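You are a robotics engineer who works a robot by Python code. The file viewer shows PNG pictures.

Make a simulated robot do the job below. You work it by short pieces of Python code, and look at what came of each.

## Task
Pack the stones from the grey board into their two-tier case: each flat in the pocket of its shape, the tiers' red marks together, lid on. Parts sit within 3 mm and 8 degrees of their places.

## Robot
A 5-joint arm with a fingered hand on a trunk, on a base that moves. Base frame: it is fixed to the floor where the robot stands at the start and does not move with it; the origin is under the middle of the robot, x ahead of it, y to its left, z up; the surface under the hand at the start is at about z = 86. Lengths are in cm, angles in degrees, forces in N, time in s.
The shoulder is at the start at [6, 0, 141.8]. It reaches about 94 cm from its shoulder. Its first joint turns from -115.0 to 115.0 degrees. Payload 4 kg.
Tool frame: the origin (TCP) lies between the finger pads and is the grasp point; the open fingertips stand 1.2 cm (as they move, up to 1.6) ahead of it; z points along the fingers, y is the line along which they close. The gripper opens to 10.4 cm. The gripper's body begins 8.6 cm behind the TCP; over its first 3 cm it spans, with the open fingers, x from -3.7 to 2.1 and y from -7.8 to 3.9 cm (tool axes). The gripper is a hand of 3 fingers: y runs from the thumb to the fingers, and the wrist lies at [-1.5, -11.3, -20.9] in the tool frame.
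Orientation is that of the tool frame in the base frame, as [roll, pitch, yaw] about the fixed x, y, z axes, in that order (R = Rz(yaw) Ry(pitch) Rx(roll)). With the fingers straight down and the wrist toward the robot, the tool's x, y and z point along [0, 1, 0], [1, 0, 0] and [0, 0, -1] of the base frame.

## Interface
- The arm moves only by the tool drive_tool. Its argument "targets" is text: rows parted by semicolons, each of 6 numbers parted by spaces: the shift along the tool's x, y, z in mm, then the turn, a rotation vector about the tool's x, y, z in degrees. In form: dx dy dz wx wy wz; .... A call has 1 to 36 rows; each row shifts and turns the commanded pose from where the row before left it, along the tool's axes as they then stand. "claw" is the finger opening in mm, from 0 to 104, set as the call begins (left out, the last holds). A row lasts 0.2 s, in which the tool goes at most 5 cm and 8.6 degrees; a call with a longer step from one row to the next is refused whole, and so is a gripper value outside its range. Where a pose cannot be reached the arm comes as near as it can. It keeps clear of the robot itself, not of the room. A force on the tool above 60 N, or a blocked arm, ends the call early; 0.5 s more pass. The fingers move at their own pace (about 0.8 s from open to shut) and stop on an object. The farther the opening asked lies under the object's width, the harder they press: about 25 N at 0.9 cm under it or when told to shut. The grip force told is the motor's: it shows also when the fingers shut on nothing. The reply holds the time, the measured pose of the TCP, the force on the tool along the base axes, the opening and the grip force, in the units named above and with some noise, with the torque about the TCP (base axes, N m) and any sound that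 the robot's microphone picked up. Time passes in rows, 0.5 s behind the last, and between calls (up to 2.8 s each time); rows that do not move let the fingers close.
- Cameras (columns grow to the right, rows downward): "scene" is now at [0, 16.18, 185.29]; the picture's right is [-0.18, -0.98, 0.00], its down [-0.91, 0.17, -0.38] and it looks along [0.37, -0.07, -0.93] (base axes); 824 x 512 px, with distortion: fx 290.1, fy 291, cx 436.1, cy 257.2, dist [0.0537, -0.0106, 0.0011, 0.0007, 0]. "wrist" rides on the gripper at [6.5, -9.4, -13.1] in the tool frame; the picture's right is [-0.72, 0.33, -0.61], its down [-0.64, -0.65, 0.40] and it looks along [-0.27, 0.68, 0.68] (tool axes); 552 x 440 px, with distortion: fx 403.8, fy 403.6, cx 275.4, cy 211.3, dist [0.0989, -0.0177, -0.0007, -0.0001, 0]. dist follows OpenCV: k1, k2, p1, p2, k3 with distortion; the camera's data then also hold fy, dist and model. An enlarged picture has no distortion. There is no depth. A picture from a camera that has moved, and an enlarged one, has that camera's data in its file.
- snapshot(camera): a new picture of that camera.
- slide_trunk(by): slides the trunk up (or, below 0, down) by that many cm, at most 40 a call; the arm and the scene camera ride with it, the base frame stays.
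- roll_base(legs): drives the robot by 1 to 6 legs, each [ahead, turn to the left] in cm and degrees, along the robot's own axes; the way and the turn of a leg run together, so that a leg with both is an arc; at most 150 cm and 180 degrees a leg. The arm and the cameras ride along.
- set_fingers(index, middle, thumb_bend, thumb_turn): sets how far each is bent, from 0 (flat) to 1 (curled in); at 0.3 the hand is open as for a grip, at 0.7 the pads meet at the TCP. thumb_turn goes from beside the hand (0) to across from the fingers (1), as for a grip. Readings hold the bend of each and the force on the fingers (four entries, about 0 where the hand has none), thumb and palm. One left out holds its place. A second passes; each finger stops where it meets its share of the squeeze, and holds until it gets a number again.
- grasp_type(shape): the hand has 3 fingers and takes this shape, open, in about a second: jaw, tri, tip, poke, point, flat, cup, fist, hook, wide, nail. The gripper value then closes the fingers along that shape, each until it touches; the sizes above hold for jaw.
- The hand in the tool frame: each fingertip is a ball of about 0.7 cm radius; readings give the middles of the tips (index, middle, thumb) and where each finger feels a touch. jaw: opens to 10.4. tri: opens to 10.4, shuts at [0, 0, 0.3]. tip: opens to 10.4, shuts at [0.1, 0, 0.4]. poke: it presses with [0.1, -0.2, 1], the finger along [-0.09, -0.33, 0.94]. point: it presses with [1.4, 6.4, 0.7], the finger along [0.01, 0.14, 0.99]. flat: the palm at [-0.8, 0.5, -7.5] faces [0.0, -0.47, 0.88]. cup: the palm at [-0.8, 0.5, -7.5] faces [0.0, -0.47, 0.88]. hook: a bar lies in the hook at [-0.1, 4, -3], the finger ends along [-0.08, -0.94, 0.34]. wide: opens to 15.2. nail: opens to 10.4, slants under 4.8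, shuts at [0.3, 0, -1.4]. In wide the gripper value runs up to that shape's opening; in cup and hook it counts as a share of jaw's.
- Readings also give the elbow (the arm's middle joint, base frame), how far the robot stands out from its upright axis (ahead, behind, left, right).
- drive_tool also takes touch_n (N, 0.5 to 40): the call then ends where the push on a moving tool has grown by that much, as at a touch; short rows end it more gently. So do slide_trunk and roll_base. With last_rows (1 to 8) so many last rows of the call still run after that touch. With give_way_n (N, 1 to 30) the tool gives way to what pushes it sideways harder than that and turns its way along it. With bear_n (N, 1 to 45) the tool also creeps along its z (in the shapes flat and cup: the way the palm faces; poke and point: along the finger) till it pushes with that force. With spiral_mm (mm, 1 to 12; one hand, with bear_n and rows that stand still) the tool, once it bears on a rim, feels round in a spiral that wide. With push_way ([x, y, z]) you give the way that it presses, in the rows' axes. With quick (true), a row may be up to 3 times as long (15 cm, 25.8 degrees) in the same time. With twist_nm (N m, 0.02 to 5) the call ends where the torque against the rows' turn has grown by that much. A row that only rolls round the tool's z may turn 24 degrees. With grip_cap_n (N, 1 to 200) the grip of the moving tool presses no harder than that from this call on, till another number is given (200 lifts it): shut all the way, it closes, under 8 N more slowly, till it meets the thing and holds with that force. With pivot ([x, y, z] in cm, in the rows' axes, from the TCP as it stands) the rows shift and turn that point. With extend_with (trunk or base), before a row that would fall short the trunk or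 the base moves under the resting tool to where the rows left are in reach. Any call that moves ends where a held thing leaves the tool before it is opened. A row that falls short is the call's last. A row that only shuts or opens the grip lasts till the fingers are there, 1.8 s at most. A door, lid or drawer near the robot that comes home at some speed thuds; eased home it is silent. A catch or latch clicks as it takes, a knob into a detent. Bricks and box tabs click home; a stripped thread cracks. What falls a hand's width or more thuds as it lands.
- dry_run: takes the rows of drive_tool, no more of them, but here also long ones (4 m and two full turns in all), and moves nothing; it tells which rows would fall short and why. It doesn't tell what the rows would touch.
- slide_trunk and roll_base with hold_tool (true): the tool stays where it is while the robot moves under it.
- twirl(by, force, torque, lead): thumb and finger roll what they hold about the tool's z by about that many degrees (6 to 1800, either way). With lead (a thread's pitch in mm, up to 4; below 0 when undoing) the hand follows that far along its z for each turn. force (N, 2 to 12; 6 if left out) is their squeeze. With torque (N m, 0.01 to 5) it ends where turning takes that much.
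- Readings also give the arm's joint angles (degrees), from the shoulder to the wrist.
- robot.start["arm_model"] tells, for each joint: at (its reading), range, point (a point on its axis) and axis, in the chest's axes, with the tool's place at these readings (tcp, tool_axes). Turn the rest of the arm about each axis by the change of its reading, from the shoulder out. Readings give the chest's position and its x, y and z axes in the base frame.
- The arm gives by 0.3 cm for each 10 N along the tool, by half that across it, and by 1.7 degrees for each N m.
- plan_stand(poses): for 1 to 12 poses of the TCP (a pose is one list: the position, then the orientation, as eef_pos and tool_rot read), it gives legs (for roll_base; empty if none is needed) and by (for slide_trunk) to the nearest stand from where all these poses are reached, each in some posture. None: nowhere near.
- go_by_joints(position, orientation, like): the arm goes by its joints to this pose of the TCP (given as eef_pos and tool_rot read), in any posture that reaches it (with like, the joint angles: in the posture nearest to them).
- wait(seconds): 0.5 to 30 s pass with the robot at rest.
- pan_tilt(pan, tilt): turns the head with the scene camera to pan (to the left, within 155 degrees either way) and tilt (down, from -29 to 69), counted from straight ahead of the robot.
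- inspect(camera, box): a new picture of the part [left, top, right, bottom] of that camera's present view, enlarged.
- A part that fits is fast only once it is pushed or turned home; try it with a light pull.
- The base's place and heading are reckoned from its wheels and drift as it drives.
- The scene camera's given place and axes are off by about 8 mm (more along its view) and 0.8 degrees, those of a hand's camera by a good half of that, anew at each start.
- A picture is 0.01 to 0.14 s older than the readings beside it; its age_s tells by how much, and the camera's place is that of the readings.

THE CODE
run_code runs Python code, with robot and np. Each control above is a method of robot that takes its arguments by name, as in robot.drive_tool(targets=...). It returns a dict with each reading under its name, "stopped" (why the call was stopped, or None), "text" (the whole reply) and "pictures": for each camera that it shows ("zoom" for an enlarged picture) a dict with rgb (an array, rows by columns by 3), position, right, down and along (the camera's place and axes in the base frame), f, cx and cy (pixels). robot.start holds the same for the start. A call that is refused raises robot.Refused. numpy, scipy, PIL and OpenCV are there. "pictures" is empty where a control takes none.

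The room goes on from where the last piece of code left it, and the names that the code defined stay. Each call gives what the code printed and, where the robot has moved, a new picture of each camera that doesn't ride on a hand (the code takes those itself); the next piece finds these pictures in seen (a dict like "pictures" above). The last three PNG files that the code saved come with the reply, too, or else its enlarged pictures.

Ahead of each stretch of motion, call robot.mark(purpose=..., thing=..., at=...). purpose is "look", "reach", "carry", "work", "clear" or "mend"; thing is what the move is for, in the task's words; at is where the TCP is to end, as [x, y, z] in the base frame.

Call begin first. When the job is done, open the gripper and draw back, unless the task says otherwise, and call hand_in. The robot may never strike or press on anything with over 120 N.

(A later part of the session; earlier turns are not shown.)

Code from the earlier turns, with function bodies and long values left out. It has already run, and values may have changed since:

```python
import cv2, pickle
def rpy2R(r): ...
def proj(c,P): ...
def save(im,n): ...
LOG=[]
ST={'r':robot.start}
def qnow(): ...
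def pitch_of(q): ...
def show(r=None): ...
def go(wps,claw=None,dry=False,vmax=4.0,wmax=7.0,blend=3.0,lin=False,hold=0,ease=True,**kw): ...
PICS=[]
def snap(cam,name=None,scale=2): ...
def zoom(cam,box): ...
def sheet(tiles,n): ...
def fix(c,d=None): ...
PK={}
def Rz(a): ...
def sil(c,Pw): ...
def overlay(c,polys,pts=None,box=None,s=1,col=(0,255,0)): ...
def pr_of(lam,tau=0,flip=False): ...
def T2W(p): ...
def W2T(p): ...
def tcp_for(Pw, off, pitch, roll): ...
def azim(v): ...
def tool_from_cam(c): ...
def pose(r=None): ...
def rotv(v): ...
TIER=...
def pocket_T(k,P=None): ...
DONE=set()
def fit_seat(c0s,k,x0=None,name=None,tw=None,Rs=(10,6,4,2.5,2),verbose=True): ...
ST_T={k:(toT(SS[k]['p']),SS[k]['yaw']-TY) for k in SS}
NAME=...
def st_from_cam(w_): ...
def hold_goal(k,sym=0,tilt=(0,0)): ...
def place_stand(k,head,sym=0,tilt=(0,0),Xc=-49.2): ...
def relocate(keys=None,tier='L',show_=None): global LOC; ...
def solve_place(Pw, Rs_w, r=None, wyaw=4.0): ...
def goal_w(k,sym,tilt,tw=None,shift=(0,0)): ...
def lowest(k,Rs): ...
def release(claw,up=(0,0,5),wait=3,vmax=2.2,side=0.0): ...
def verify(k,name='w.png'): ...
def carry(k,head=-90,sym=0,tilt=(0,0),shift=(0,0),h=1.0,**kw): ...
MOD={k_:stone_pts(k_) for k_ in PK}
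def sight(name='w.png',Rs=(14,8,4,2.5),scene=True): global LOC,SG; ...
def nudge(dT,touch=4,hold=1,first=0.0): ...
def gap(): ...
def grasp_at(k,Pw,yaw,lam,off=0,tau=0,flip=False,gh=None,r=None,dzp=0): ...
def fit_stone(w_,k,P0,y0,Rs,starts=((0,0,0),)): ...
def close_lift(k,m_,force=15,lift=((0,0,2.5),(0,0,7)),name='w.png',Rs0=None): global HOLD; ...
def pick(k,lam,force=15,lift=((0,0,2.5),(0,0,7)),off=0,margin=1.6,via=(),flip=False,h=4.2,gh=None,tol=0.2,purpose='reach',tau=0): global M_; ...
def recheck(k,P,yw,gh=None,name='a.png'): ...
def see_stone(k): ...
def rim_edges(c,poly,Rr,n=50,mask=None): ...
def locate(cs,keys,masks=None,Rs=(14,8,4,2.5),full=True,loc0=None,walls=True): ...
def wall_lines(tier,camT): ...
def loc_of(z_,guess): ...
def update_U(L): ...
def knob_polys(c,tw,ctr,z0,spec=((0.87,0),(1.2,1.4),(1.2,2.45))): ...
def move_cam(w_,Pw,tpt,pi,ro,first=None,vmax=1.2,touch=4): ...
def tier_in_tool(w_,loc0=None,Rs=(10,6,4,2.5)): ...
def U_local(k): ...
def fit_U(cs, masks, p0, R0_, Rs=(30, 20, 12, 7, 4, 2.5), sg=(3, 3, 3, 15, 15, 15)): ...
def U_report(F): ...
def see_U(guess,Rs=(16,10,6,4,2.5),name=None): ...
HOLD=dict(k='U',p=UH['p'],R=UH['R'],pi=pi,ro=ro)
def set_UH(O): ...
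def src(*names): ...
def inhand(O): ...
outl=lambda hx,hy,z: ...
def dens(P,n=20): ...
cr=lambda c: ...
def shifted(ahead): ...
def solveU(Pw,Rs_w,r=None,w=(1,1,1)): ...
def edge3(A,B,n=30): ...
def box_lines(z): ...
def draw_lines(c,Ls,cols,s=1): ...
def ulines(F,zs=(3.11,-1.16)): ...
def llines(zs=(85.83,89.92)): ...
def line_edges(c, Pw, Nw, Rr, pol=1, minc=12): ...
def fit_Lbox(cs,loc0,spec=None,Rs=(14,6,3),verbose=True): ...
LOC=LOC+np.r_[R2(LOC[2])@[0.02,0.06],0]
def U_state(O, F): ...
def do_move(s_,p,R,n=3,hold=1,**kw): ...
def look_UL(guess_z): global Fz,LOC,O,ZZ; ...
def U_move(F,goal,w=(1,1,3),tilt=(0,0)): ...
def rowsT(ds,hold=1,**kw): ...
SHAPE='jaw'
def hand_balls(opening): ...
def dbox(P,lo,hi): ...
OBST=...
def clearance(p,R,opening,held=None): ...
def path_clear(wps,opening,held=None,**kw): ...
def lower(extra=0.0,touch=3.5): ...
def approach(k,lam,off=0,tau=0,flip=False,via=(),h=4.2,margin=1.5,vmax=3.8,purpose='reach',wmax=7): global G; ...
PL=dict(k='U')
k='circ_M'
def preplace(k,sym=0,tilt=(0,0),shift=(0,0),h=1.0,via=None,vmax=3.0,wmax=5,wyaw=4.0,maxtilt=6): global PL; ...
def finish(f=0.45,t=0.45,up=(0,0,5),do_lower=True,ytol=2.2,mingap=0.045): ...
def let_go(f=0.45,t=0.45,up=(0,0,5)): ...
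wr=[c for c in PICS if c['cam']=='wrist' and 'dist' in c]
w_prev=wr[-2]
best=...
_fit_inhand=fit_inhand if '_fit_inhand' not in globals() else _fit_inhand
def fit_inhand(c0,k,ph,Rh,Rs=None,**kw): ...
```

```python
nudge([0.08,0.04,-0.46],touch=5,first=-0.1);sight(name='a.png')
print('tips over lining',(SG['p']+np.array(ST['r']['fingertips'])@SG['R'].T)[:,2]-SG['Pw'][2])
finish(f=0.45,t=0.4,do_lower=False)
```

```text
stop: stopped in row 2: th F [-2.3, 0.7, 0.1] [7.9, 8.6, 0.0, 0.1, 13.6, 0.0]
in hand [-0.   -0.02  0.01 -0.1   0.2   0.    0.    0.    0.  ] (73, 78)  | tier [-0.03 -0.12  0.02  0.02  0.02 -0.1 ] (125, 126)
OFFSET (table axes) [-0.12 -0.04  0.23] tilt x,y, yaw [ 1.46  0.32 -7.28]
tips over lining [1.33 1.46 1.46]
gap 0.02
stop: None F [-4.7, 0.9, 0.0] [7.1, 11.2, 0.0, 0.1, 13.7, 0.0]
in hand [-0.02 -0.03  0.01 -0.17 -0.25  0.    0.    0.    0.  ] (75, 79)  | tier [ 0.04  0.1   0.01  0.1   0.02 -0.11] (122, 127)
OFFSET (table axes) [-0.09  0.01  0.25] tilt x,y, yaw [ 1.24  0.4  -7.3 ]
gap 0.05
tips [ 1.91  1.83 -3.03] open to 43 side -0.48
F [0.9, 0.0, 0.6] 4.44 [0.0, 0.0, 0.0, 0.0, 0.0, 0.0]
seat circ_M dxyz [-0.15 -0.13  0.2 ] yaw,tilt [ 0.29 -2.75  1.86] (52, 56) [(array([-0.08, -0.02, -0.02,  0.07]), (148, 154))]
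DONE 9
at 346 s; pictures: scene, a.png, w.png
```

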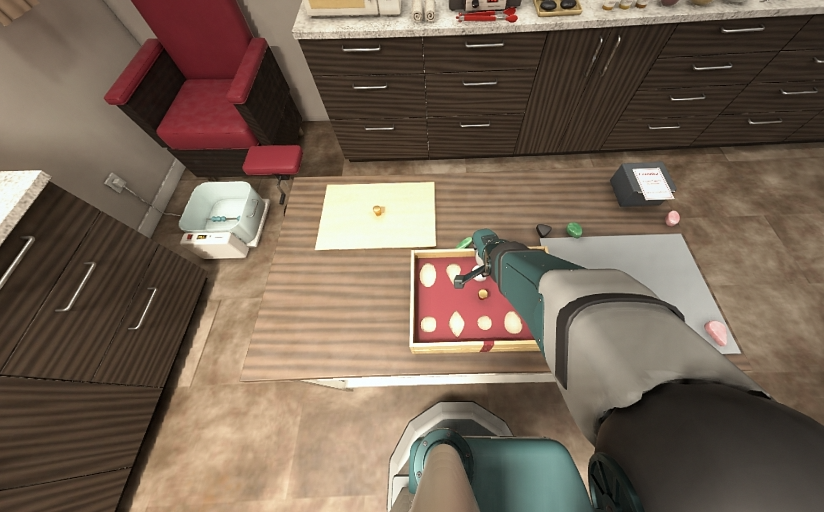

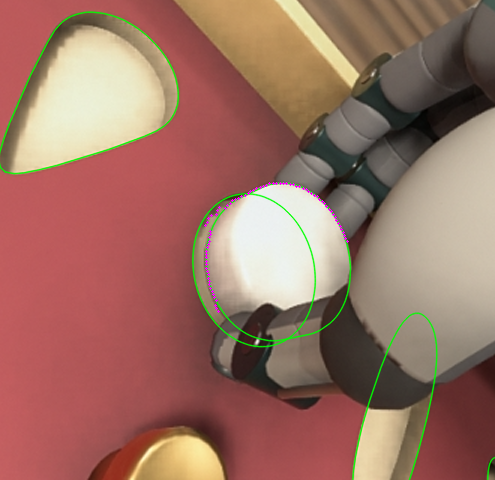

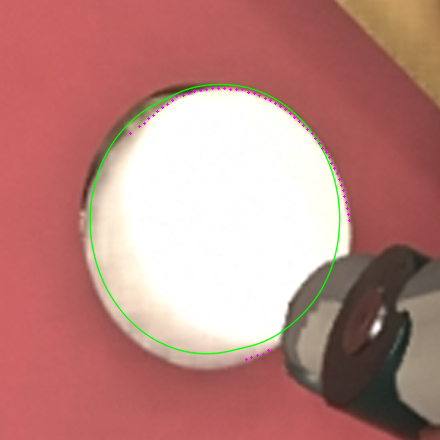

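```python
for r in LOG[-5:]: print(r['time_s'],W2T(r['eef_pos']),r['tool_rot'],r['contact_force'],r['moment'],r['finger forces'],r['fingertips'],r.get('touch'))
w_=PICS[-1];c=fix(w_);u,v=proj(c,T2W(pocket_T(k,np.zeros((1,2)))[0]))
z_=zoom('wrist',[u-80,v-70,u+90,v+66])
S=snap('scene');u,v=proj(fix(S),pose()[0]);z2=fix(zoom('scene',[u-50,v-35,u+50,v+30]))
save(np.hstack([z_['rgb'][:440],z2['rgb'][:440]]),'z.png')
c=[c for c in PICS if c['cam']=='scene' and abs(c['state']['time_s']-328)<1 and c['rgb'].shape[0]!=512];print([(x['id'],x['f']) for x in c])
```

```text
339.7 [ 6.87 -0.14 93.65] [-179.2, 2.5, 96.0] [0.3, -1.0, -1.7] [-0.02, -0.01, -0.05] [8.0, 5.4, 0.1, 0.0, 12.7, 0.0] [[0.58, 2.12, 0.48], [-1.18, 1.9, 0.41], [-0.09, -3.03, 0.35]] [[0.41, 1.58, 0.45], [-0.85, 1.46, 0.36], [-0.03, -2.54, 0.26]]
341.1 [ 6.63 -0.04 93.03] [-179.8, 3.6, 97.9] [-0.9, -0.1, -0.9] [-0.03, -0.01, -0.02] [8.1, 6.4, 0.0, 0.1, 13.2, 0.1] [[0.55, 1.91, 0.43], [-1.18, 1.9, 0.41], [-0.09, -3.03, 0.35]] [[0.37, 1.59, 0.39], [-0.91, 1.45, 0.44], [-0.12, -2.65, 0.28]]
342.1 [ 6.71 -0.03 93.06] [-179.9, 3.6, 97.9] [-2.3, 0.7, 0.1] [0.0, -0.06, -0.08] [7.9, 8.6, 0.0, 0.1, 13.6, 0.0] [[0.55, 1.91, 0.43], [-1.18, 1.9, 0.41], [-0.09, -3.03, 0.35]] [[0.41, 1.6, 0.42], [-0.93, 1.39, 0.48], [-0.12, -2.62, 0.26]]
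342.8 [ 6.8   0.1  92.92] [179.9, 3.7, 98.0] [-4.7, 0.9, 0.0] [-0.03, -0.12, -0.05] [7.1, 11.2, 0.0, 0.1, 13.7, 0.0] [[0.55, 1.91, 0.43], [-1.02, 1.83, 0.35], [-0.09, -3.03, 0.35]] [[0.44, 1.59, 0.34], [-0.88, 1.38, 0.41], [-0.07, -2.66, 0.33]]
346.3 [ 6.54  0.12 97.94] [-179.6, 3.6, 98.0] [0.9, 0.0, 0.6] [-0.02, 0.01, 0.02] [0.0, 0.0, 0.0, 0.0, 0.0, 0.0] [[0.62, 2.76, 0.39], [-1.04, 2.95, 0.27], [-0.03, -3.0, 0.34]] None
[(392, 1134.7), (393, 1759.1), (394, 1755.7), (395, 1767.4)]
at 346 s; pictures: z.png
```

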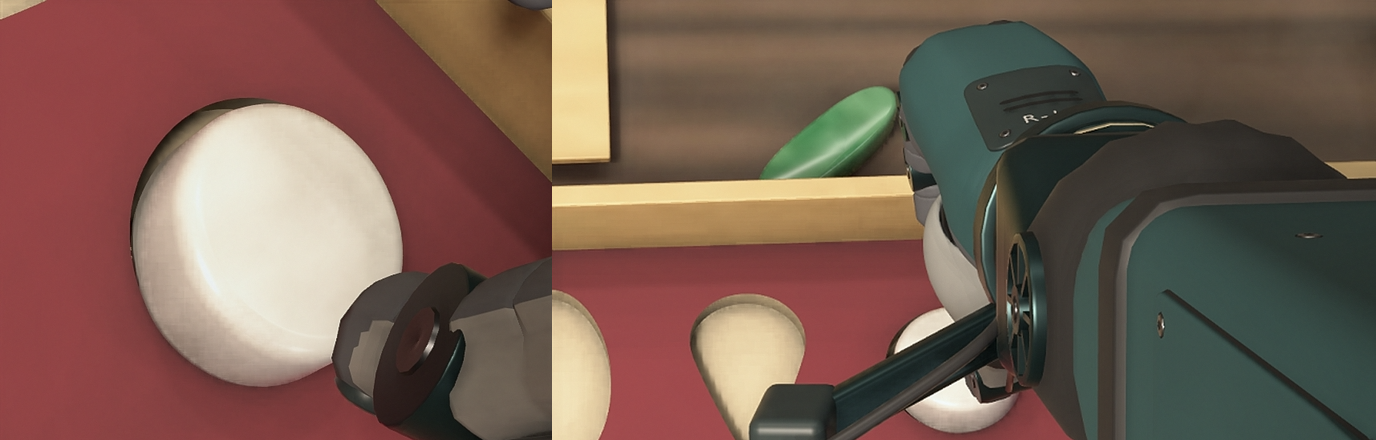

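```python
def finger_grid(w_,xp,box=(200,90,440,330),s=3.2):
    c=fix(w_);p,R=tool_from_cam(w_);im=cv2.resize(w_['rgb'],None,fx=s,fy=s,interpolation=cv2.INTER_CUBIC);im=np.clip(im.astype(np.float32)**0.7*255**0.3*1.1,0,255).astype(np.uint8).copy()
    P2=lambda P:np.round((proj(c,p+np.array(P)@R.T)+.5)*s-.5).astype(np.int32)
    for y in range(1,8):
        for z in range(-6,2):
            u=P2([[xp,y,z]])[0];cv2.circle(im,tuple(int(v) for v in u),2,(0,255,0),-1)
            if y%2==0 and z%2==0: cv2.putText(im,'%d,%d'%(y,z),(int(u[0])+3,int(u[1])-3),0,.42,(255,255,0),1,cv2.LINE_AA)
    for t_ in w_['state']['fingertips'][:2]: cv2.circle(im,tuple(int(v) for v in P2([t_])[0]),4,(255,0,255),-1)
    l,t_,r_,b_=[int(v*s) for v in box];return im[t_:b_,l:r_]
wr=[c for c in PICS if c['cam']=='wrist' and 'dist' in c]
wa=[c for c in wr if abs(c['state']['time_s']-342.8)<.1][0]
tp_=[c for c in wr if c['state'].get('shape')=='tip' and c['state']['grip_force']>8]
print([(c['id'],c['state']['gripper_width']) for c in tp_][::3])
wb=min(tp_,key=lambda c:abs(c['state']['gripper_width']-6.4));wc=min(tp_,key=lambda c:abs(c['state']['gripper_width']-3.5))
print(wa['state']['fingertips'],wb['state']['fingertips'],wc['state']['fingertips'])
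save(np.hstack([finger_grid(wa,1.25),finger_grid(wb,0.9)]),'f.png');save(finger_grid(wc,0.9),'f2.png')
```

```text
[(121, 5.04), (124, 4.92), (136, 6.53), (140, 0.01), (148, 5.12), (155, 3.88), (160, 3.79), (165, 3.79), (177, 4.47), (189, 4.8), (194, 4.67), (206, 3.61), (218, 5.22)]
[[0.55, 1.91, 0.43], [-1.02, 1.83, 0.35], [-0.09, -3.03, 0.35]] [[0.04, 3.7, 0.44], [-0.91, -0.35, -4.75], [0.11, -4.08, 0.27]] [[0.0, 2.4, 0.41], [-0.86, -0.13, -5.91], [0.15, -2.84, 0.25]]
at 346 s; pictures: f.png, f2.png
```

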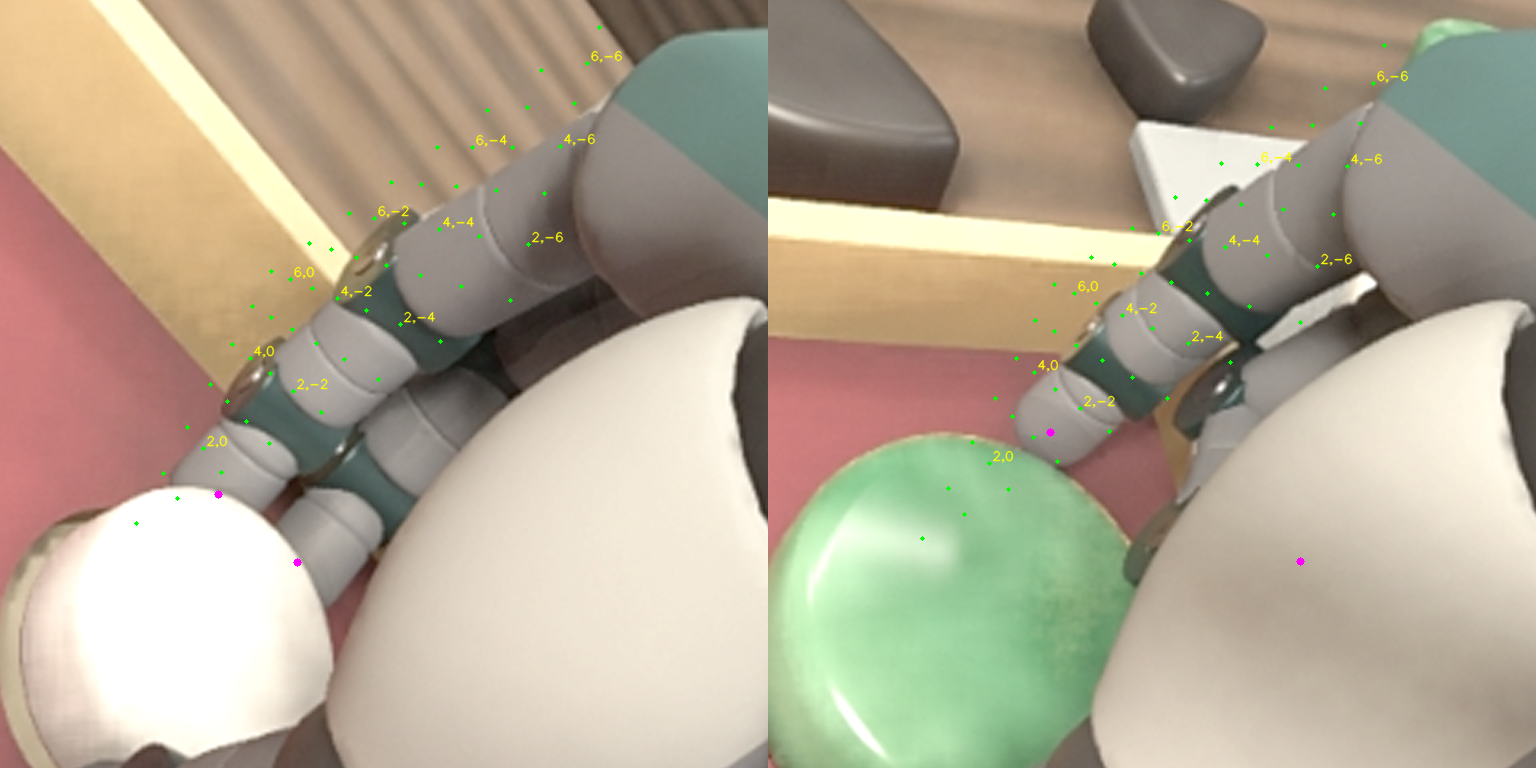

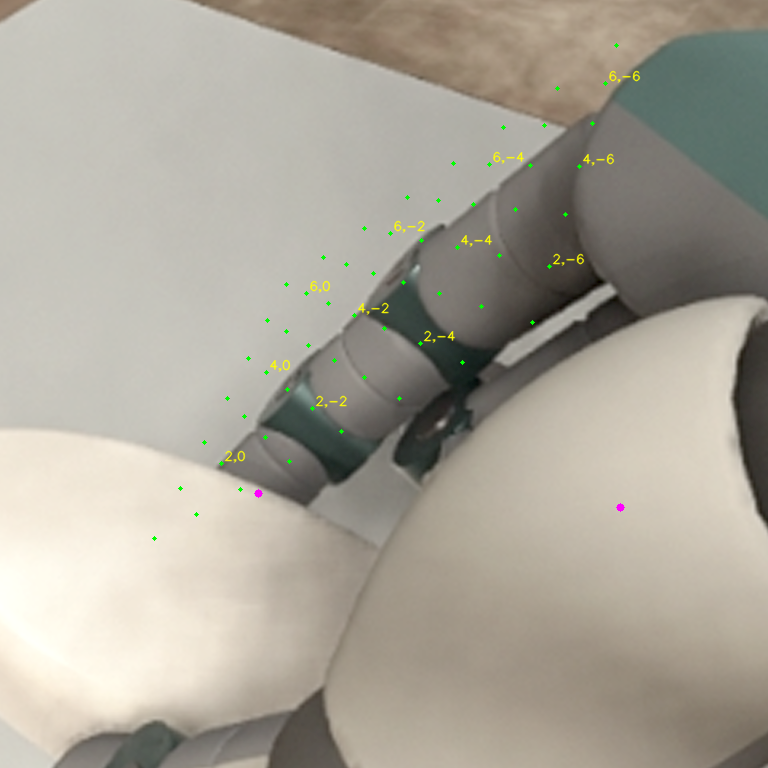

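```python
def hand_balls(opening,T=None):
    w=opening/2+0.7 if T is None else T[0][1];wt=opening/2+0.8 if T is None else -T[2][1]
    def finger(x0,x1,w):
        if SHAPE=='jaw': D=(w+np.interp(w,[1.9,5.9],[1.45,.65]),-.45);P_=(np.interp(w,[.7,1.9,5.9],[3.9,4.45,6.2]),-2.7)
        else: D=(w+np.interp(w,[2.4,3.7,5.9],[1.05,.8,-.2]),-.9);P_=(np.interp(w,[.7,2.4,3.7,5.9],[3.4,4.15,4.7,5.3]),-3.0)
        return [(x0,w,.42,.72),((3*x0+x1)/4,*D,.87),((x0+x1)/2,(D[0]+P_[0])/2,(D[1]+P_[1])/2,.87),(x1,*P_,.9),(x1,P_[0]-.7,-6,1.0)]
    B_=finger(0.6 if SHAPE=='jaw' else 0.05,.55,w)+[(0,-wt,.3,.88),(0,-wt-.65,-1.8,1.1),(.2,-wt-.3,-4.2,1.3),(.4,-(wt+4.6)/2,-7,1.7),(.4,-5.2,-10,2.0),(-.8,1,-10,2.8),(-.8,-3,-13,3),(7,-10.2,-14,2.6),(-1.5,-8,-17,4)]
    B_+=finger(-1.1,-1.2,w if T is None else T[1][1]) if SHAPE=='jaw' else [(-1.2,2.2,-3.6,.9),(-1.0,0,-4.2,.8)]
    B_=np.array(B_);return B_[:,:3],B_[:,3]
OBST.update(far=([11.67,-18,85],[12.45,17.9,94.25]),near=([-12.35,-18,85],[-11.49,17.9,94.25]),left=([-12.35,16.99,85],[12.45,17.9,94.25]),right=([-12.35,-18,85],[12.45,-17.19,94.25]))
def clearance(p,R,opening,held=None):
    T=ST['r']['fingertips'] if opening is None or (held and ST['r']['grip_force']>4) else None
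    B_,rr=hand_balls(opening,T);P=W2T(p+B_@R.T)
    if held: S_=W2T(p+(MOD[held][::9]@HOLD['R'].T+HOLD['p'])@R.T);P=np.vstack([P,S_]);rr=np.r_[rr,np.zeros(len(S_))]
    return min((round(float((dbox(P,*b_)-rr).min()),2),n_,int((dbox(P,*b_)-rr).argmin())) for n_,b_ in OBST.items())
r_=[r for r in LOG if abs(r['time_s']-342.1)<.05][0];B_,rr=hand_balls(0,r_['fingertips']);P=W2T(np.array(r_['eef_pos'])+B_@rpy2R(r_['tool_rot']).T);print('model at the touch',(dbox(P,*OBST['far'])-rr).min())
def check_head(keys,name='h.png'):
    S=snap('scene');tl=[];out={}
    for j in keys:
        u,v=proj(fix(S),T2W(pocket_T(j,np.zeros((1,2)))[0]));z_=zoom('scene',[u-68,v-42,u+68,v+43]);x,V=fit_seat([z_],j,Rs=(8,5,3,2));c=V[0][0];out[j]=x
        t=TIER['U'];P=MOD[j][MOD[j][:,2]>0.9]@Rz(t['yaw']).T+pocket_T(j,np.zeros((1,2)))[0]-[0,0,t['depth']];s_=sil(c,V[0][2]['tw'](P));u,v=s_.mean(0)
        tl.append(np.hstack([overlay(c,[],s=2,box=(u-90,v-90,u+90,v+90)),overlay(c,[s_],s=2,box=(u-90,v-90,u+90,v+90))]))
    save(sheet(tl,2 if len(tl)>1 else 1),name);return out
k='tri_S'
g=grasp_at(k,T2W(ST_T[k][0]),ST_T[k][1]+LOC[2],0);print(g['al'],g['dev'],g['wd'],g['q'])
for lam in (0,2,4): print(lam,grasp_at(k,T2W(ST_T[k][0]),ST_T[k][1]+LOC[2],lam)['al'])
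```

```text
model at the touch 0.2088229807309726
-1.657320292087121 (2, -2) 4.0104355682619115 [-74.01  66.6    0.    62.89   0.    13.51   0.  ]
0 -1.657320292087121
2 1.1542078302223615
4 3.9562632142122993
at 346 s; pictures: none, as the robot has not moved
```

```python
k='tri_S'
ok=pick(k,1,force=12,lift=((0,0,2.5),(0,0,9.8)),tol=0.13,gh=1.3);print(ok,HOLD['p'])
check_head(['circ_M'])
```

```text
at grasp: clear (3.63, 'far', 9) e 0.00
path 1 ((2.2, 'far', 5), np.float64(0.0), np.float64(111.6))
al -0 (0, 0) wd 4.0 [-74.09  66.62   0.    62.8    0.    13.57  -1.66] F [0.4, 0.0, 0.3] 5.44
stone [78.04 -4.55 85.76] moved [-0.13 -0.   -0.07] yaw -13.7 d 0.3 inliers 70 72
STOPPED stopped in row 6: the force on the tool changed by as much as was asked; the commanded pose now lies on the row's line, as far along as the tool got
stopped stopped in row 6: the force on the tool changed by as much as was asked; the commanded pose now lies on the row's line, as far along as the tool got | time_s 350.9 | eef_pos [77.7, -4.35, 87.97] | tool_rot [180.0, 1.0, 77.5] | contact_force [0.2, 0.2, 0.4] | moment [0.04, 0.04, 0.02] | gripper_width 5.46 | grip_force 0.1 | bend [0.49, 0.49, 0.5, 1.0] | finger forces [0.0, 0.0, 0.1, 0.1, 1.3, 0.0] | fingertips [[0.56, 3.5, 0.45], [-1.1, 3.46, 0.26], [0.07, -3.6, 0.34]] | joint angles [-74.0, 66.1, 0.0, 63.0, 0.0, 13.9, -1.7] | robot x, y, heading [5.83, 17.99, -88.1] | chest position [5.66, 17.69, 117.99] | stands out [29.1, 28.6, 77.8, 32.6] | 
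[None, None, [0.32, -4.04, 1.21]]
False [-0.02 -0.36  1.56]
seat circ_M dxyz [-0.17 -0.15  0.14] yaw,tilt [-0.71 -2.37  5.68] (77, 77) [(array([-0.09, -0.04,  0.02, -0.04]), (290, 350))]
at 351 s; pictures: scene, a.png, h.png
```

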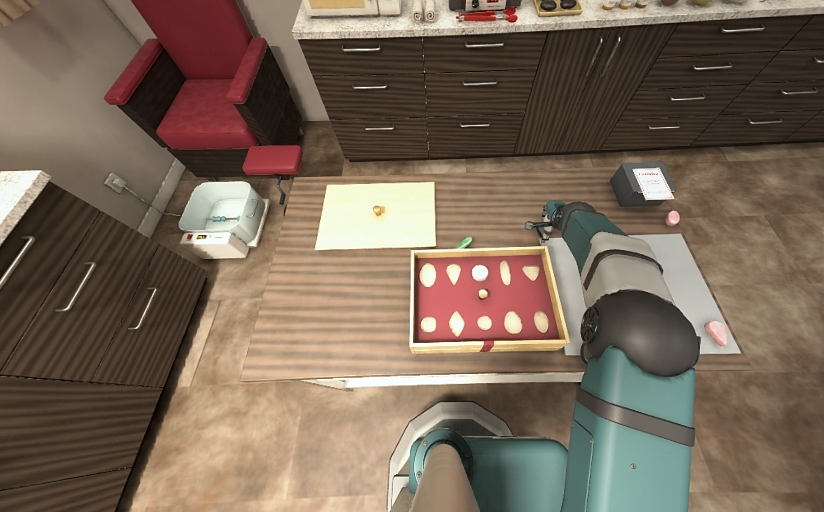

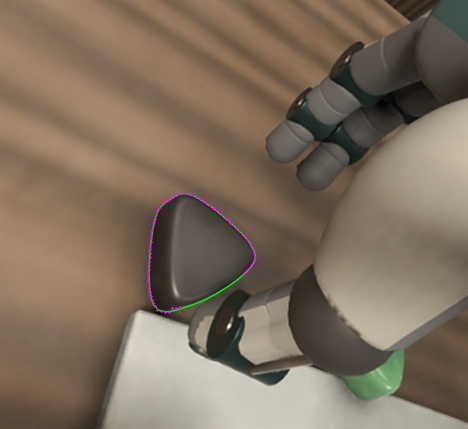

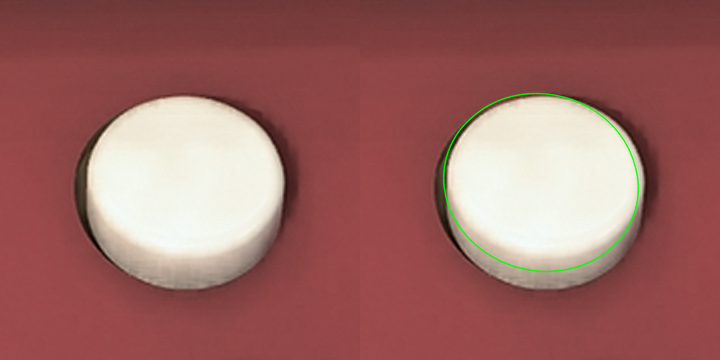

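```python
wv=[c for c in PICS if c['cam']=='wrist' and 'dist' in c and abs(c['state']['time_s']-346.3)<.1][0]
wz=[c for c in PICS if c['cam']=='wrist' and 'dist' not in c and abs(c['state']['time_s']-346.3)<.1][0]
hz=PICS[-1]
x,V=fit_seat([wv,hz],'circ_M',Rs=(8,5,3,2))
def rings(j,x):
    t=TIER['U'];M=MOD[j];ctr=pocket_T(j,np.zeros((1,2)))[0];Rm=Rz(t['yaw']+x[3])@rotv([x[4],x[5],0]);out=[]
    for z in (1.79,1.44): P=M[np.abs(M[:,2]-z)<.011];out.append(P@Rm.T+ctr+[x[0],x[1],x[2]-t['depth']])
    return out
tl=[]
for c,L in ((fix(wz),V[0][2]),(V[1][0],V[1][2])):
    row=[]
    for xx in (np.array([-.1,-.1,0,0,0,0]),x):
        ps_=[proj(c,L['tw'](P)) for P in rings('circ_M',xx)+[pocket_T('circ_M')]];u,v=ps_[1].mean(0);h_=np.ptp(ps_[1],axis=0).max()*.7
        row.append(cv2.resize(overlay(c,ps_,s=250/h_,box=(u-h_,v-h_,u+h_,v+h_)),(500,500)))
    row.append(cv2.resize(overlay(c,[],s=250/h_,box=(u-h_,v-h_,u+h_,v+h_)),(500,500)));tl.append(np.hstack(row))
save(np.vstack(tl),'h.png')
```

```text
seat circ_M dxyz [-0.26 -0.14  0.33] yaw,tilt [ 0.33 -3.25  6.32] (126, 128) [(array([-0.07, -0.02, -0.  ,  0.06]), (148, 154)), (array([-0.09, -0.04,  0.02, -0.04]), (290, 350))]
at 351 s; pictures: h.png
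```

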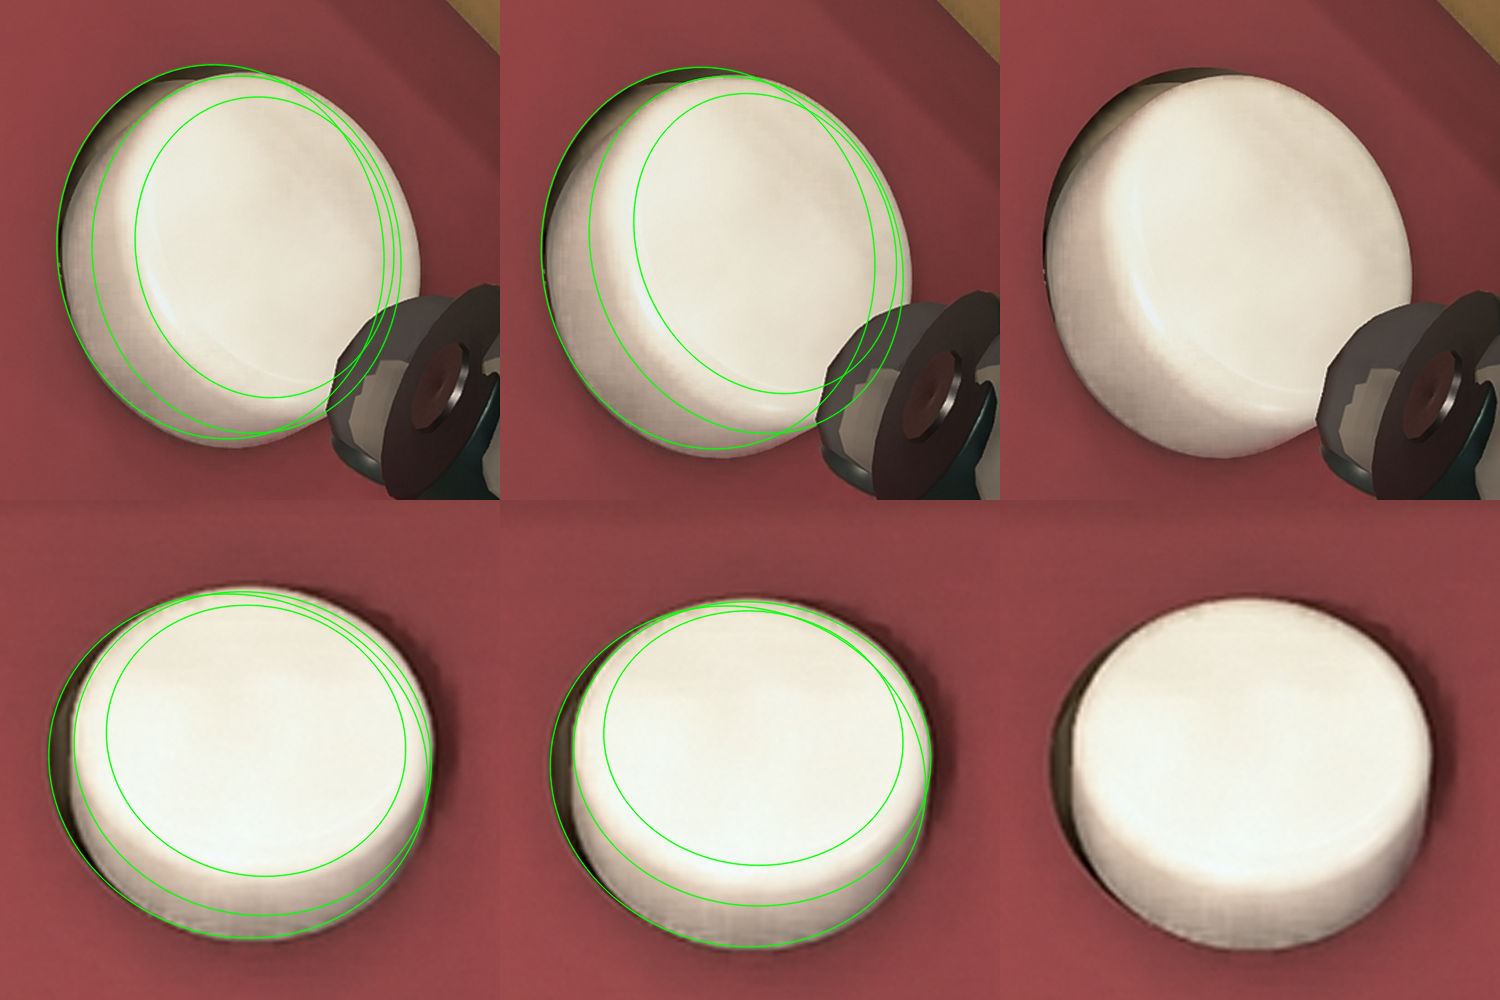

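```python
DONE.discard('circ_M')
k='tri_S';w_=snap('wrist');P,yw,o,c=fit_stone(w_,k,T2W(ST_T[k][0]),ST_T[k][1]+LOC[2],(10,6,4,2.5,2));print(P,yw,o[1],len(o[3][0]))
g=grasp_at(k,P,yw,1,gh=1.3,r=st_from_cam(w_));G.update(g);pt_,Rt=tool_from_cam(w_);d=g['tp']-pt_;yh=Rt[:,1]*[1,1,0];yh/=np.linalg.norm(yh);print(d,d@yh)
dT=Rz(-LOC[2])@(d*[1,1,0]);yT=Rz(-LOC[2])@yh
r=rowsT([dT*.5+[0,0,.06],dT*.5,yT*.3,yT*.5,yT*.5,yT*.5,yT*.3+[0,0,-.1],[0,0,(d[2]+.04)/2],[0,0,(d[2]+.04)/2]],claw=43,touch_n=4);show();print(r.get('touch'))
P2=P+yh*2.05;w_=snap('wrist');P2,y2,o,c=fit_stone(w_,k,P2,yw,(10,6,4,2.5,2),([0,0,0],[.3,0,0],[-.3,0,0]));print(P2-P,y2-yw,o[1],len(o[3][0]))
M_=recheck(k,P2,y2,1.3)
```

```text
[78.1  -4.45 85.79] -13.870056026757524 67 67
[-0.06  0.1  -0.59] -0.07747171105749376
stopped None | time_s 353.7 | eef_pos [79.97, -4.78, 87.36] | tool_rot [179.8, 1.0, 77.5] | contact_force [-0.4, 0.1, 0.7] | moment [-0.01, 0.0, 0.02] | gripper_width 4.38 | grip_force 0.1 | bend [0.54, 0.53, 0.52, 1.0] | finger forces [0.0, 0.0, 0.1, 0.1, 0.3, 0.1] | fingertips [[0.53, 2.8, 0.37], [-1.02, 2.91, 0.47], [0.04, -3.01, 0.26]] | joint angles [-74.1, 70.8, 0.0, 54.2, 0.0, 17.9, -1.6] | robot x, y, heading [5.83, 17.99, -88.1] | chest position [5.68, 17.68, 117.99] | stands out [29.6, 28.6, 79.5, 32.6] | 
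None
[ 2.09 -0.45 -0.03] 0.7022884770564346 44 45
second look [-0. -0.  0.] 0.0 44 45 al -1.2 to go: across -0.02 along -0.09 up -0.04
at 354 s; pictures: scene, a.png
```

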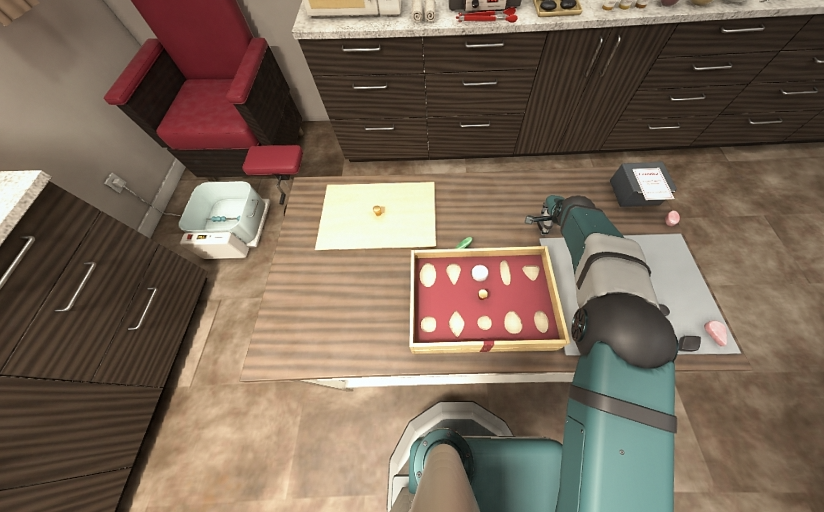

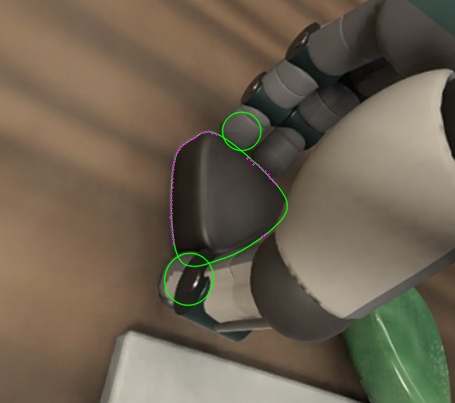

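```python
def lift_up(k,lift,name='w.png'):
    robot.mark(purpose='carry',thing=NAME[k],at=[float(v) for v in T2W(pocket_T(k,np.zeros((1,2)))[0])+[0,0,1.3]])
    p,_=pose();wps=[(p+Rz(LOC[2])@np.array(l,float),G['pi'],G['ro']) for l in lift];cl=path_clear(wps,None,k,blend=2);print('lift path',cl)
    if cl[0][0]<min(1.0,clearance(*pose(),None,k)[0]-.1) or cl[2]>147: print('LIFT PATH?');return False
    r=go(wps,vmax=2.5,blend=2,wmax=5)
    w2_=snap('wrist');(ph,Rh),x,poly,e,n=fit_inhand(w2_,k,HOLD['p'],HOLD['R']);print('shift on lifting',x,n,r['gripper_width'],r['finger forces']);HOLD.update(p=ph,R=Rh)
    if name: save(overlay(w2_,[poly],e,s=1.3,box=(90,130,440,440)),name)
    return not r['stopped']
ok=close_lift(k,M_,12,((0,0,2.5),(-1.5,1,7.5),(-7,5,10.2)));print(ok,HOLD['p'],ST['r']['fingertips'])
print(place_stand(k,-90,0,(0,-6)))
```

```text
closed 3.56 [6.7, 4.5, 0.1, 0.0, 11.0, 0.0] [[0.67, 1.97, 0.42], [-0.96, 1.95, 0.37], [0.0, -1.92, 0.4]] F [-0.5, -0.3, -0.2]
shift on closing [ 0.02  0.27  0.03  0.07 -0.03 -0.13] (82, 82)
lift path ((2.69, 'far', 5), np.float64(0.0), np.float64(84.2))
shift on lifting [ 0.01 -0.05  0.01  0.08 -0.27  0.01] (80, 80) 3.54 [6.7, 4.6, 0.0, 0.0, 11.2, 0.0]
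True [-0.17  0.43  1.64] [[0.63, 2.44, 0.4], [-1.11, 2.39, 0.35], [0.02, -2.58, 0.31]]
(np.float64(-9.000198038472597), (np.float64(-0.08384993280438637), np.float64(41.887208367882536), np.float64(-15.000198038472597), np.float64(47.14298912547248)))
at 357 s; pictures: scene, w.png
```

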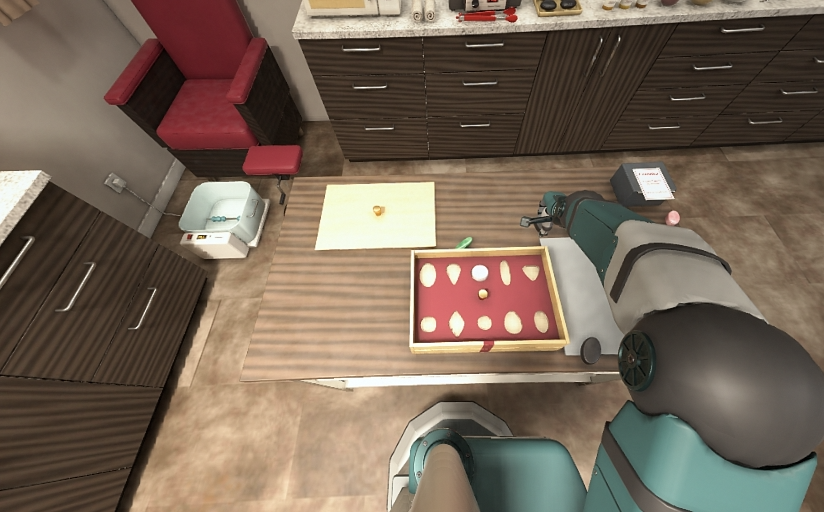

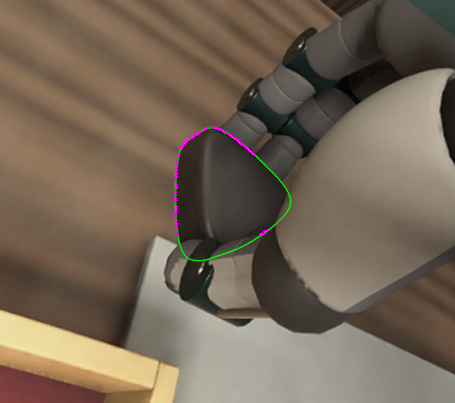

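```python
def room(k,sym,tilt,shift=(0,0)):
    tp,R=hold_goal(k,sym,tilt);T=np.array(ST['r']['fingertips']);z=(tp+T@R.T)[:,2]-TIER['U']['zf']
    dz=max(1.0-z[0],1.08-z[2],(.98-z[1]) if SHAPE=='jaw' else -9);Rs=rotv([tilt[0],tilt[1],0])@Rz(sym)
    return clearance(T2W(tp+[shift[0],shift[1],dz]),Rz(LOC[2])@R,None,k),'low end %.2f'%(dz+lowest(k,Rs)),'centre %.2f'%dz
for t_ in (0,-3,-5,-7): print(t_,room(k,0,(0,t_)))
tl_=[t_ for t_ in (0,-3,-5,-7,-9) if room(k,0,(0,t_))[0][0]>=0.55][0];print(tl_)
carry(k,-90,0,(0,tl_),shift=(0.012*-tl_,0))
```

```text
0 ((0.31, 'far', 2), 'low end -0.23', 'centre -0.23')
-3 ((0.49, 'far', 2), 'low end -0.21', 'centre -0.10')
-5 ((0.66, 'far', 2), 'low end -0.17', 'centre 0.01')
-7 ((0.85, 'far', 2), 'low end -0.13', 'centre 0.12')
-5
stand -9.0 [ -0.  42. -15.  48.]
legs [[14.0, 1.0]]
base [-49.19  -8.72 -89.8 ] None [] grip 3.54
relocate [-0.11  0.32  0.14] (578, 668) [-0.03  0.04 -0.04]
robot [-49.12  -8.92 -89.95]
plan q [-89.78  35.05   0.   117.44   0.   -14.36  -1.21] orientation error [-0.04 -0.   -0.  ] e 0.00
path 1 ((0.94, 'far', 1), np.float64(0.0), np.float64(117.7))
F [-1.0, 0.4, -1.1] 3.56 [6.6, 4.4, 0.1, 0.0, 11.3, 0.0]
in hand [-0.01 -0.05  0.05  0.06  0.32  0.41 -0.03  0.   -0.03] (77, 79) head 25/26 rims (114, 133) | tier [ 0.13 -0.04  0.04  0.06  0.05 -0.06] (94, 98)
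OFFSET (table axes) [-0.09 -0.24  1.1 ] tilt x,y, yaw [ 0.02 -4.84  0.37]
at 361 s; pictures: scene, w.png
```

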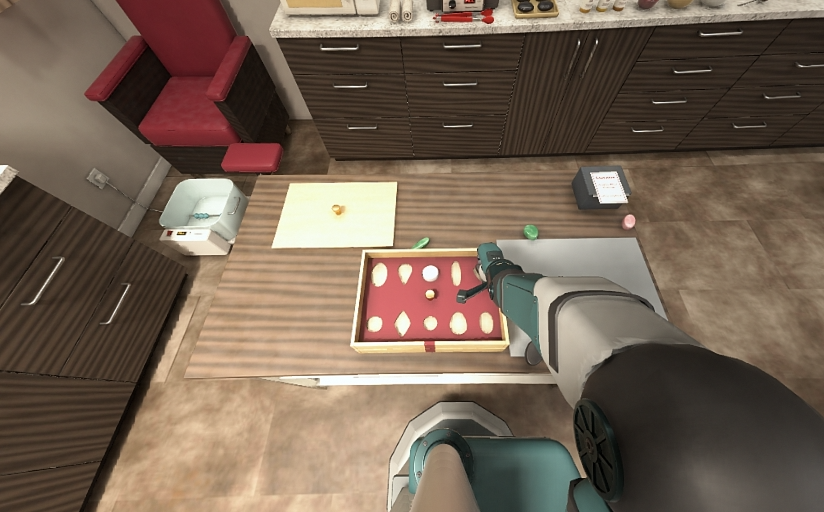

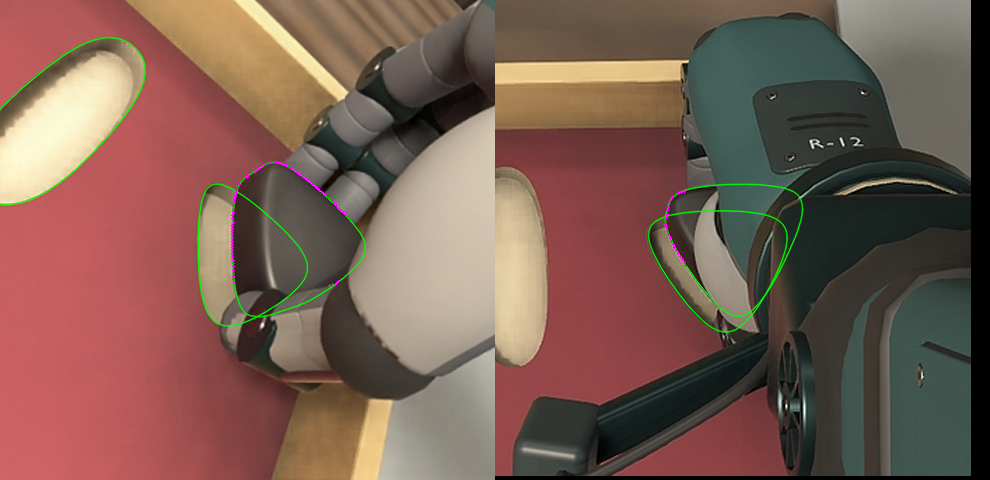

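```python
def tipsz(): return (SG['p']+np.array(ST['r']['fingertips'])@SG['R'].T)[:,2]-SG['Pw'][2]
lower();sight(name='a.png');print('gap',gap(),'tips',tipsz(),ST['r'].get('touch'))
```

```text
move [ 0.13  0.24 -1.06] to depth -0.05 er [0.46 0.03 0.02] clear (0.46, 'far', 16)
stop: None F [0.3, 0.1, 0.8] [6.6, 4.5, 0.1, 0.0, 12.0, 0.1]
in hand [-0.01 -0.03  0.03 -0.01  0.09  0.06 -0.02  0.   -0.02] (77, 79) head 18/23 rims (122, 140) | tier [-0.01  0.18 -0.1   0.11  0.05 -0.07] (85, 85)
OFFSET (table axes) [0.12 0.21 0.12] tilt x,y, yaw [ 0.59 -5.23  0.31]
gap -0.09880705593293938 tips [1.48 1.54 1.13] [[0.62, 1.95, 0.39], [-1.04, 1.89, 0.41], [-0.04, -2.12, 0.38]]
at 362 s; pictures: scene, a.png
```

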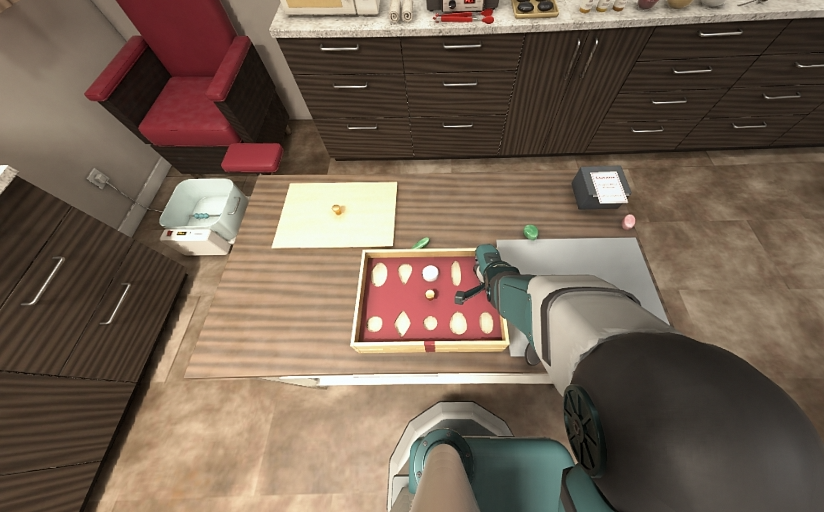

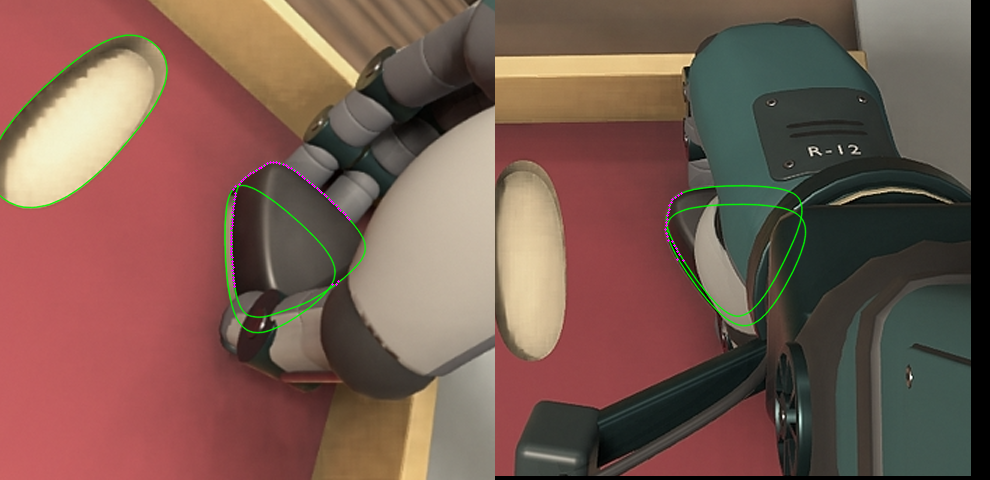

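```python
def settle(tol=0.085,n=2,gain=0.85,dz=0.0):
    for i in range(n+1):
        o=SG['off'][:2]-np.array(PL['shift']);print('  off',o,'yaw %.1f'%SG['er'][2],'tips',tipsz())
        if np.linalg.norm(o)<=tol: return True
        if i==n or np.abs(o).max()>0.45: return False
        nudge([-gain*o[0],-gain*o[1],dz if i==0 else 0],first=0.02 if dz<=0 else dz,hold=1);sight(name='a.png')
if settle(): let_go(f=0.4,t=0.5,up=(0,0,4.6))
```

```text
off [0.06 0.21] yaw 0.3 tips [1.48 1.54 1.13]
stop: None F [-0.4, -0.1, 0.6] [6.6, 4.5, 0.1, 0.0, 12.4, 0.0]
in hand [-0.   -0.02  0.02  0.1   0.56  0.3  -0.02  0.01 -0.02] (78, 79) head 23/25 rims (114, 134) | tier [-0.15 -0.05  0.05  0.05  0.06 -0.06] (88, 88)
OFFSET (table axes) [0.04 0.05 0.12] tilt x,y, yaw [ 1.32 -5.23  0.26]
  off [-0.02  0.05] yaw 0.3 tips [1.46 1.51 1.12]
tips [ 2.44  2.39 -2.58] open to 45 side -0.07
F [0.2, -0.7, -0.1] 4.46 [0.1, 0.0, 0.0, 0.1, 0.1, 0.0]
seat tri_S dxyz [ 0.04  0.13 -0.07] yaw,tilt [-0.27 -0.62  0.48] (54, 54) [(array([ 0.13, -0.11,  0.12,  0.02]), (113, 114))]
DONE 9
at 365 s; pictures: scene, a.png, w.png
```

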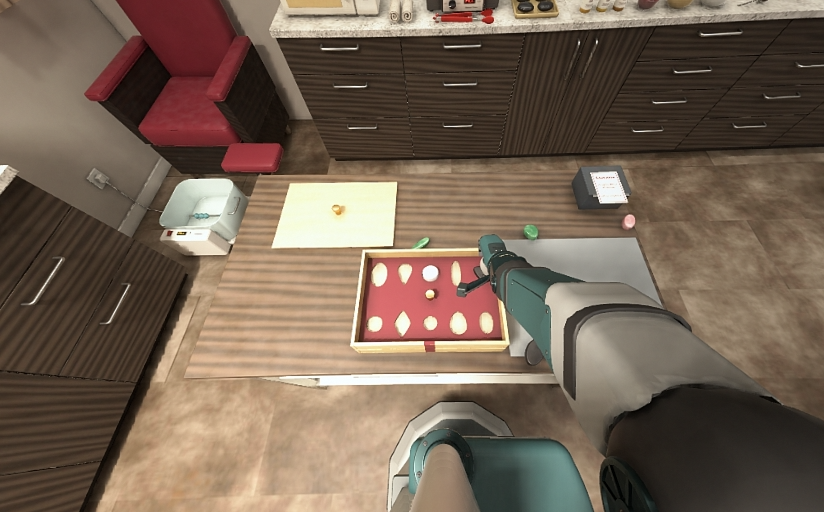

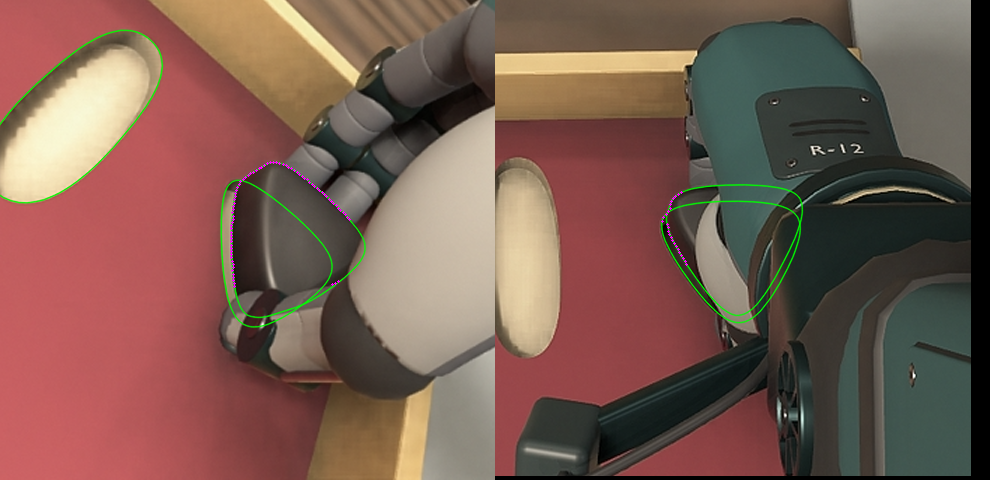

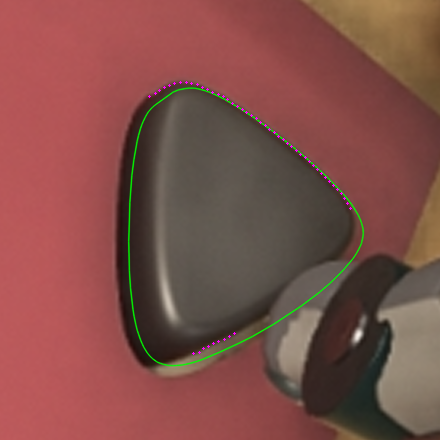

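```python
k='circ_M';relocate(tier='U')
def thumb_pose(Pt,lam,tau,T=None):
    T=np.array(ST['r']['fingertips'][2]) if T is None else T
    pi,ro,_=pr_of(lam,tau);tp,R,qq,e=tcp_for(T2W(Pt),T,pi,ro);return tp,R,pi,ro
cM=pocket_T(k,np.zeros((1,2)))[0]+[-.26,-.14,0];u_=np.array([np.cos(np.radians(26)),np.sin(np.radians(26)),0])
for lam,tau in ((5,-6),(8,-10),(8,-14),(10,-18)):
    o=[]
    for s_ in (3.15,2.3):
        tp,R,pi,ro=thumb_pose(cM-u_*s_+[0,0,1.25],lam,tau);B_,rr=hand_balls(0,ST['r']['fingertips']);P=W2T(tp+B_@R.T)
        o.append(({n_:round(float((dbox(P,*OBST[n_])-rr).min()),2) for n_ in('far','knob')},np.round(W2T(tp+np.array(ST['r']['fingertips'])[:2]@R.T)-cM,2).tolist()))
    print(lam,tau,round(azim(R[:,1])-LOC[2]),o)
```

```text
relocate [ 0.04 -0.03  0.05] (534, 607) [-0.03 -0.03 -0.07]
robot [-49.21  -8.83 -90.01]
5 -6 19 [({'far': 0.17, 'knob': 0.76}, [[2.5, 1.04, 1.73], [3.16, -0.61, 1.92]]), ({'far': -0.59, 'knob': 1.36}, [[3.26, 1.43, 1.73], [3.92, -0.22, 1.92]])]
8 -10 22 [({'far': 0.43, 'knob': 0.6}, [[2.32, 1.31, 2.11], [3.04, -0.3, 2.39]]), ({'far': -0.27, 'knob': 1.19}, [[3.08, 1.7, 2.11], [3.8, 0.09, 2.39]])]
8 -14 22 [({'far': 0.74, 'knob': 0.48}, [[2.28, 1.23, 2.51], [2.96, -0.39, 2.8]]), ({'far': 0.15, 'knob': 1.05}, [[3.04, 1.62, 2.51], [3.72, -0.0, 2.8]])]
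10 -18 23 [({'far': 1.23, 'knob': 0.34}, [[2.12, 1.34, 2.89], [2.8, -0.27, 3.23]]), ({'far': 0.71, 'knob': 0.89}, [[2.87, 1.72, 2.89], [3.56, 0.12, 3.23]])]
at 365 s; pictures: 708_zoom.png
```

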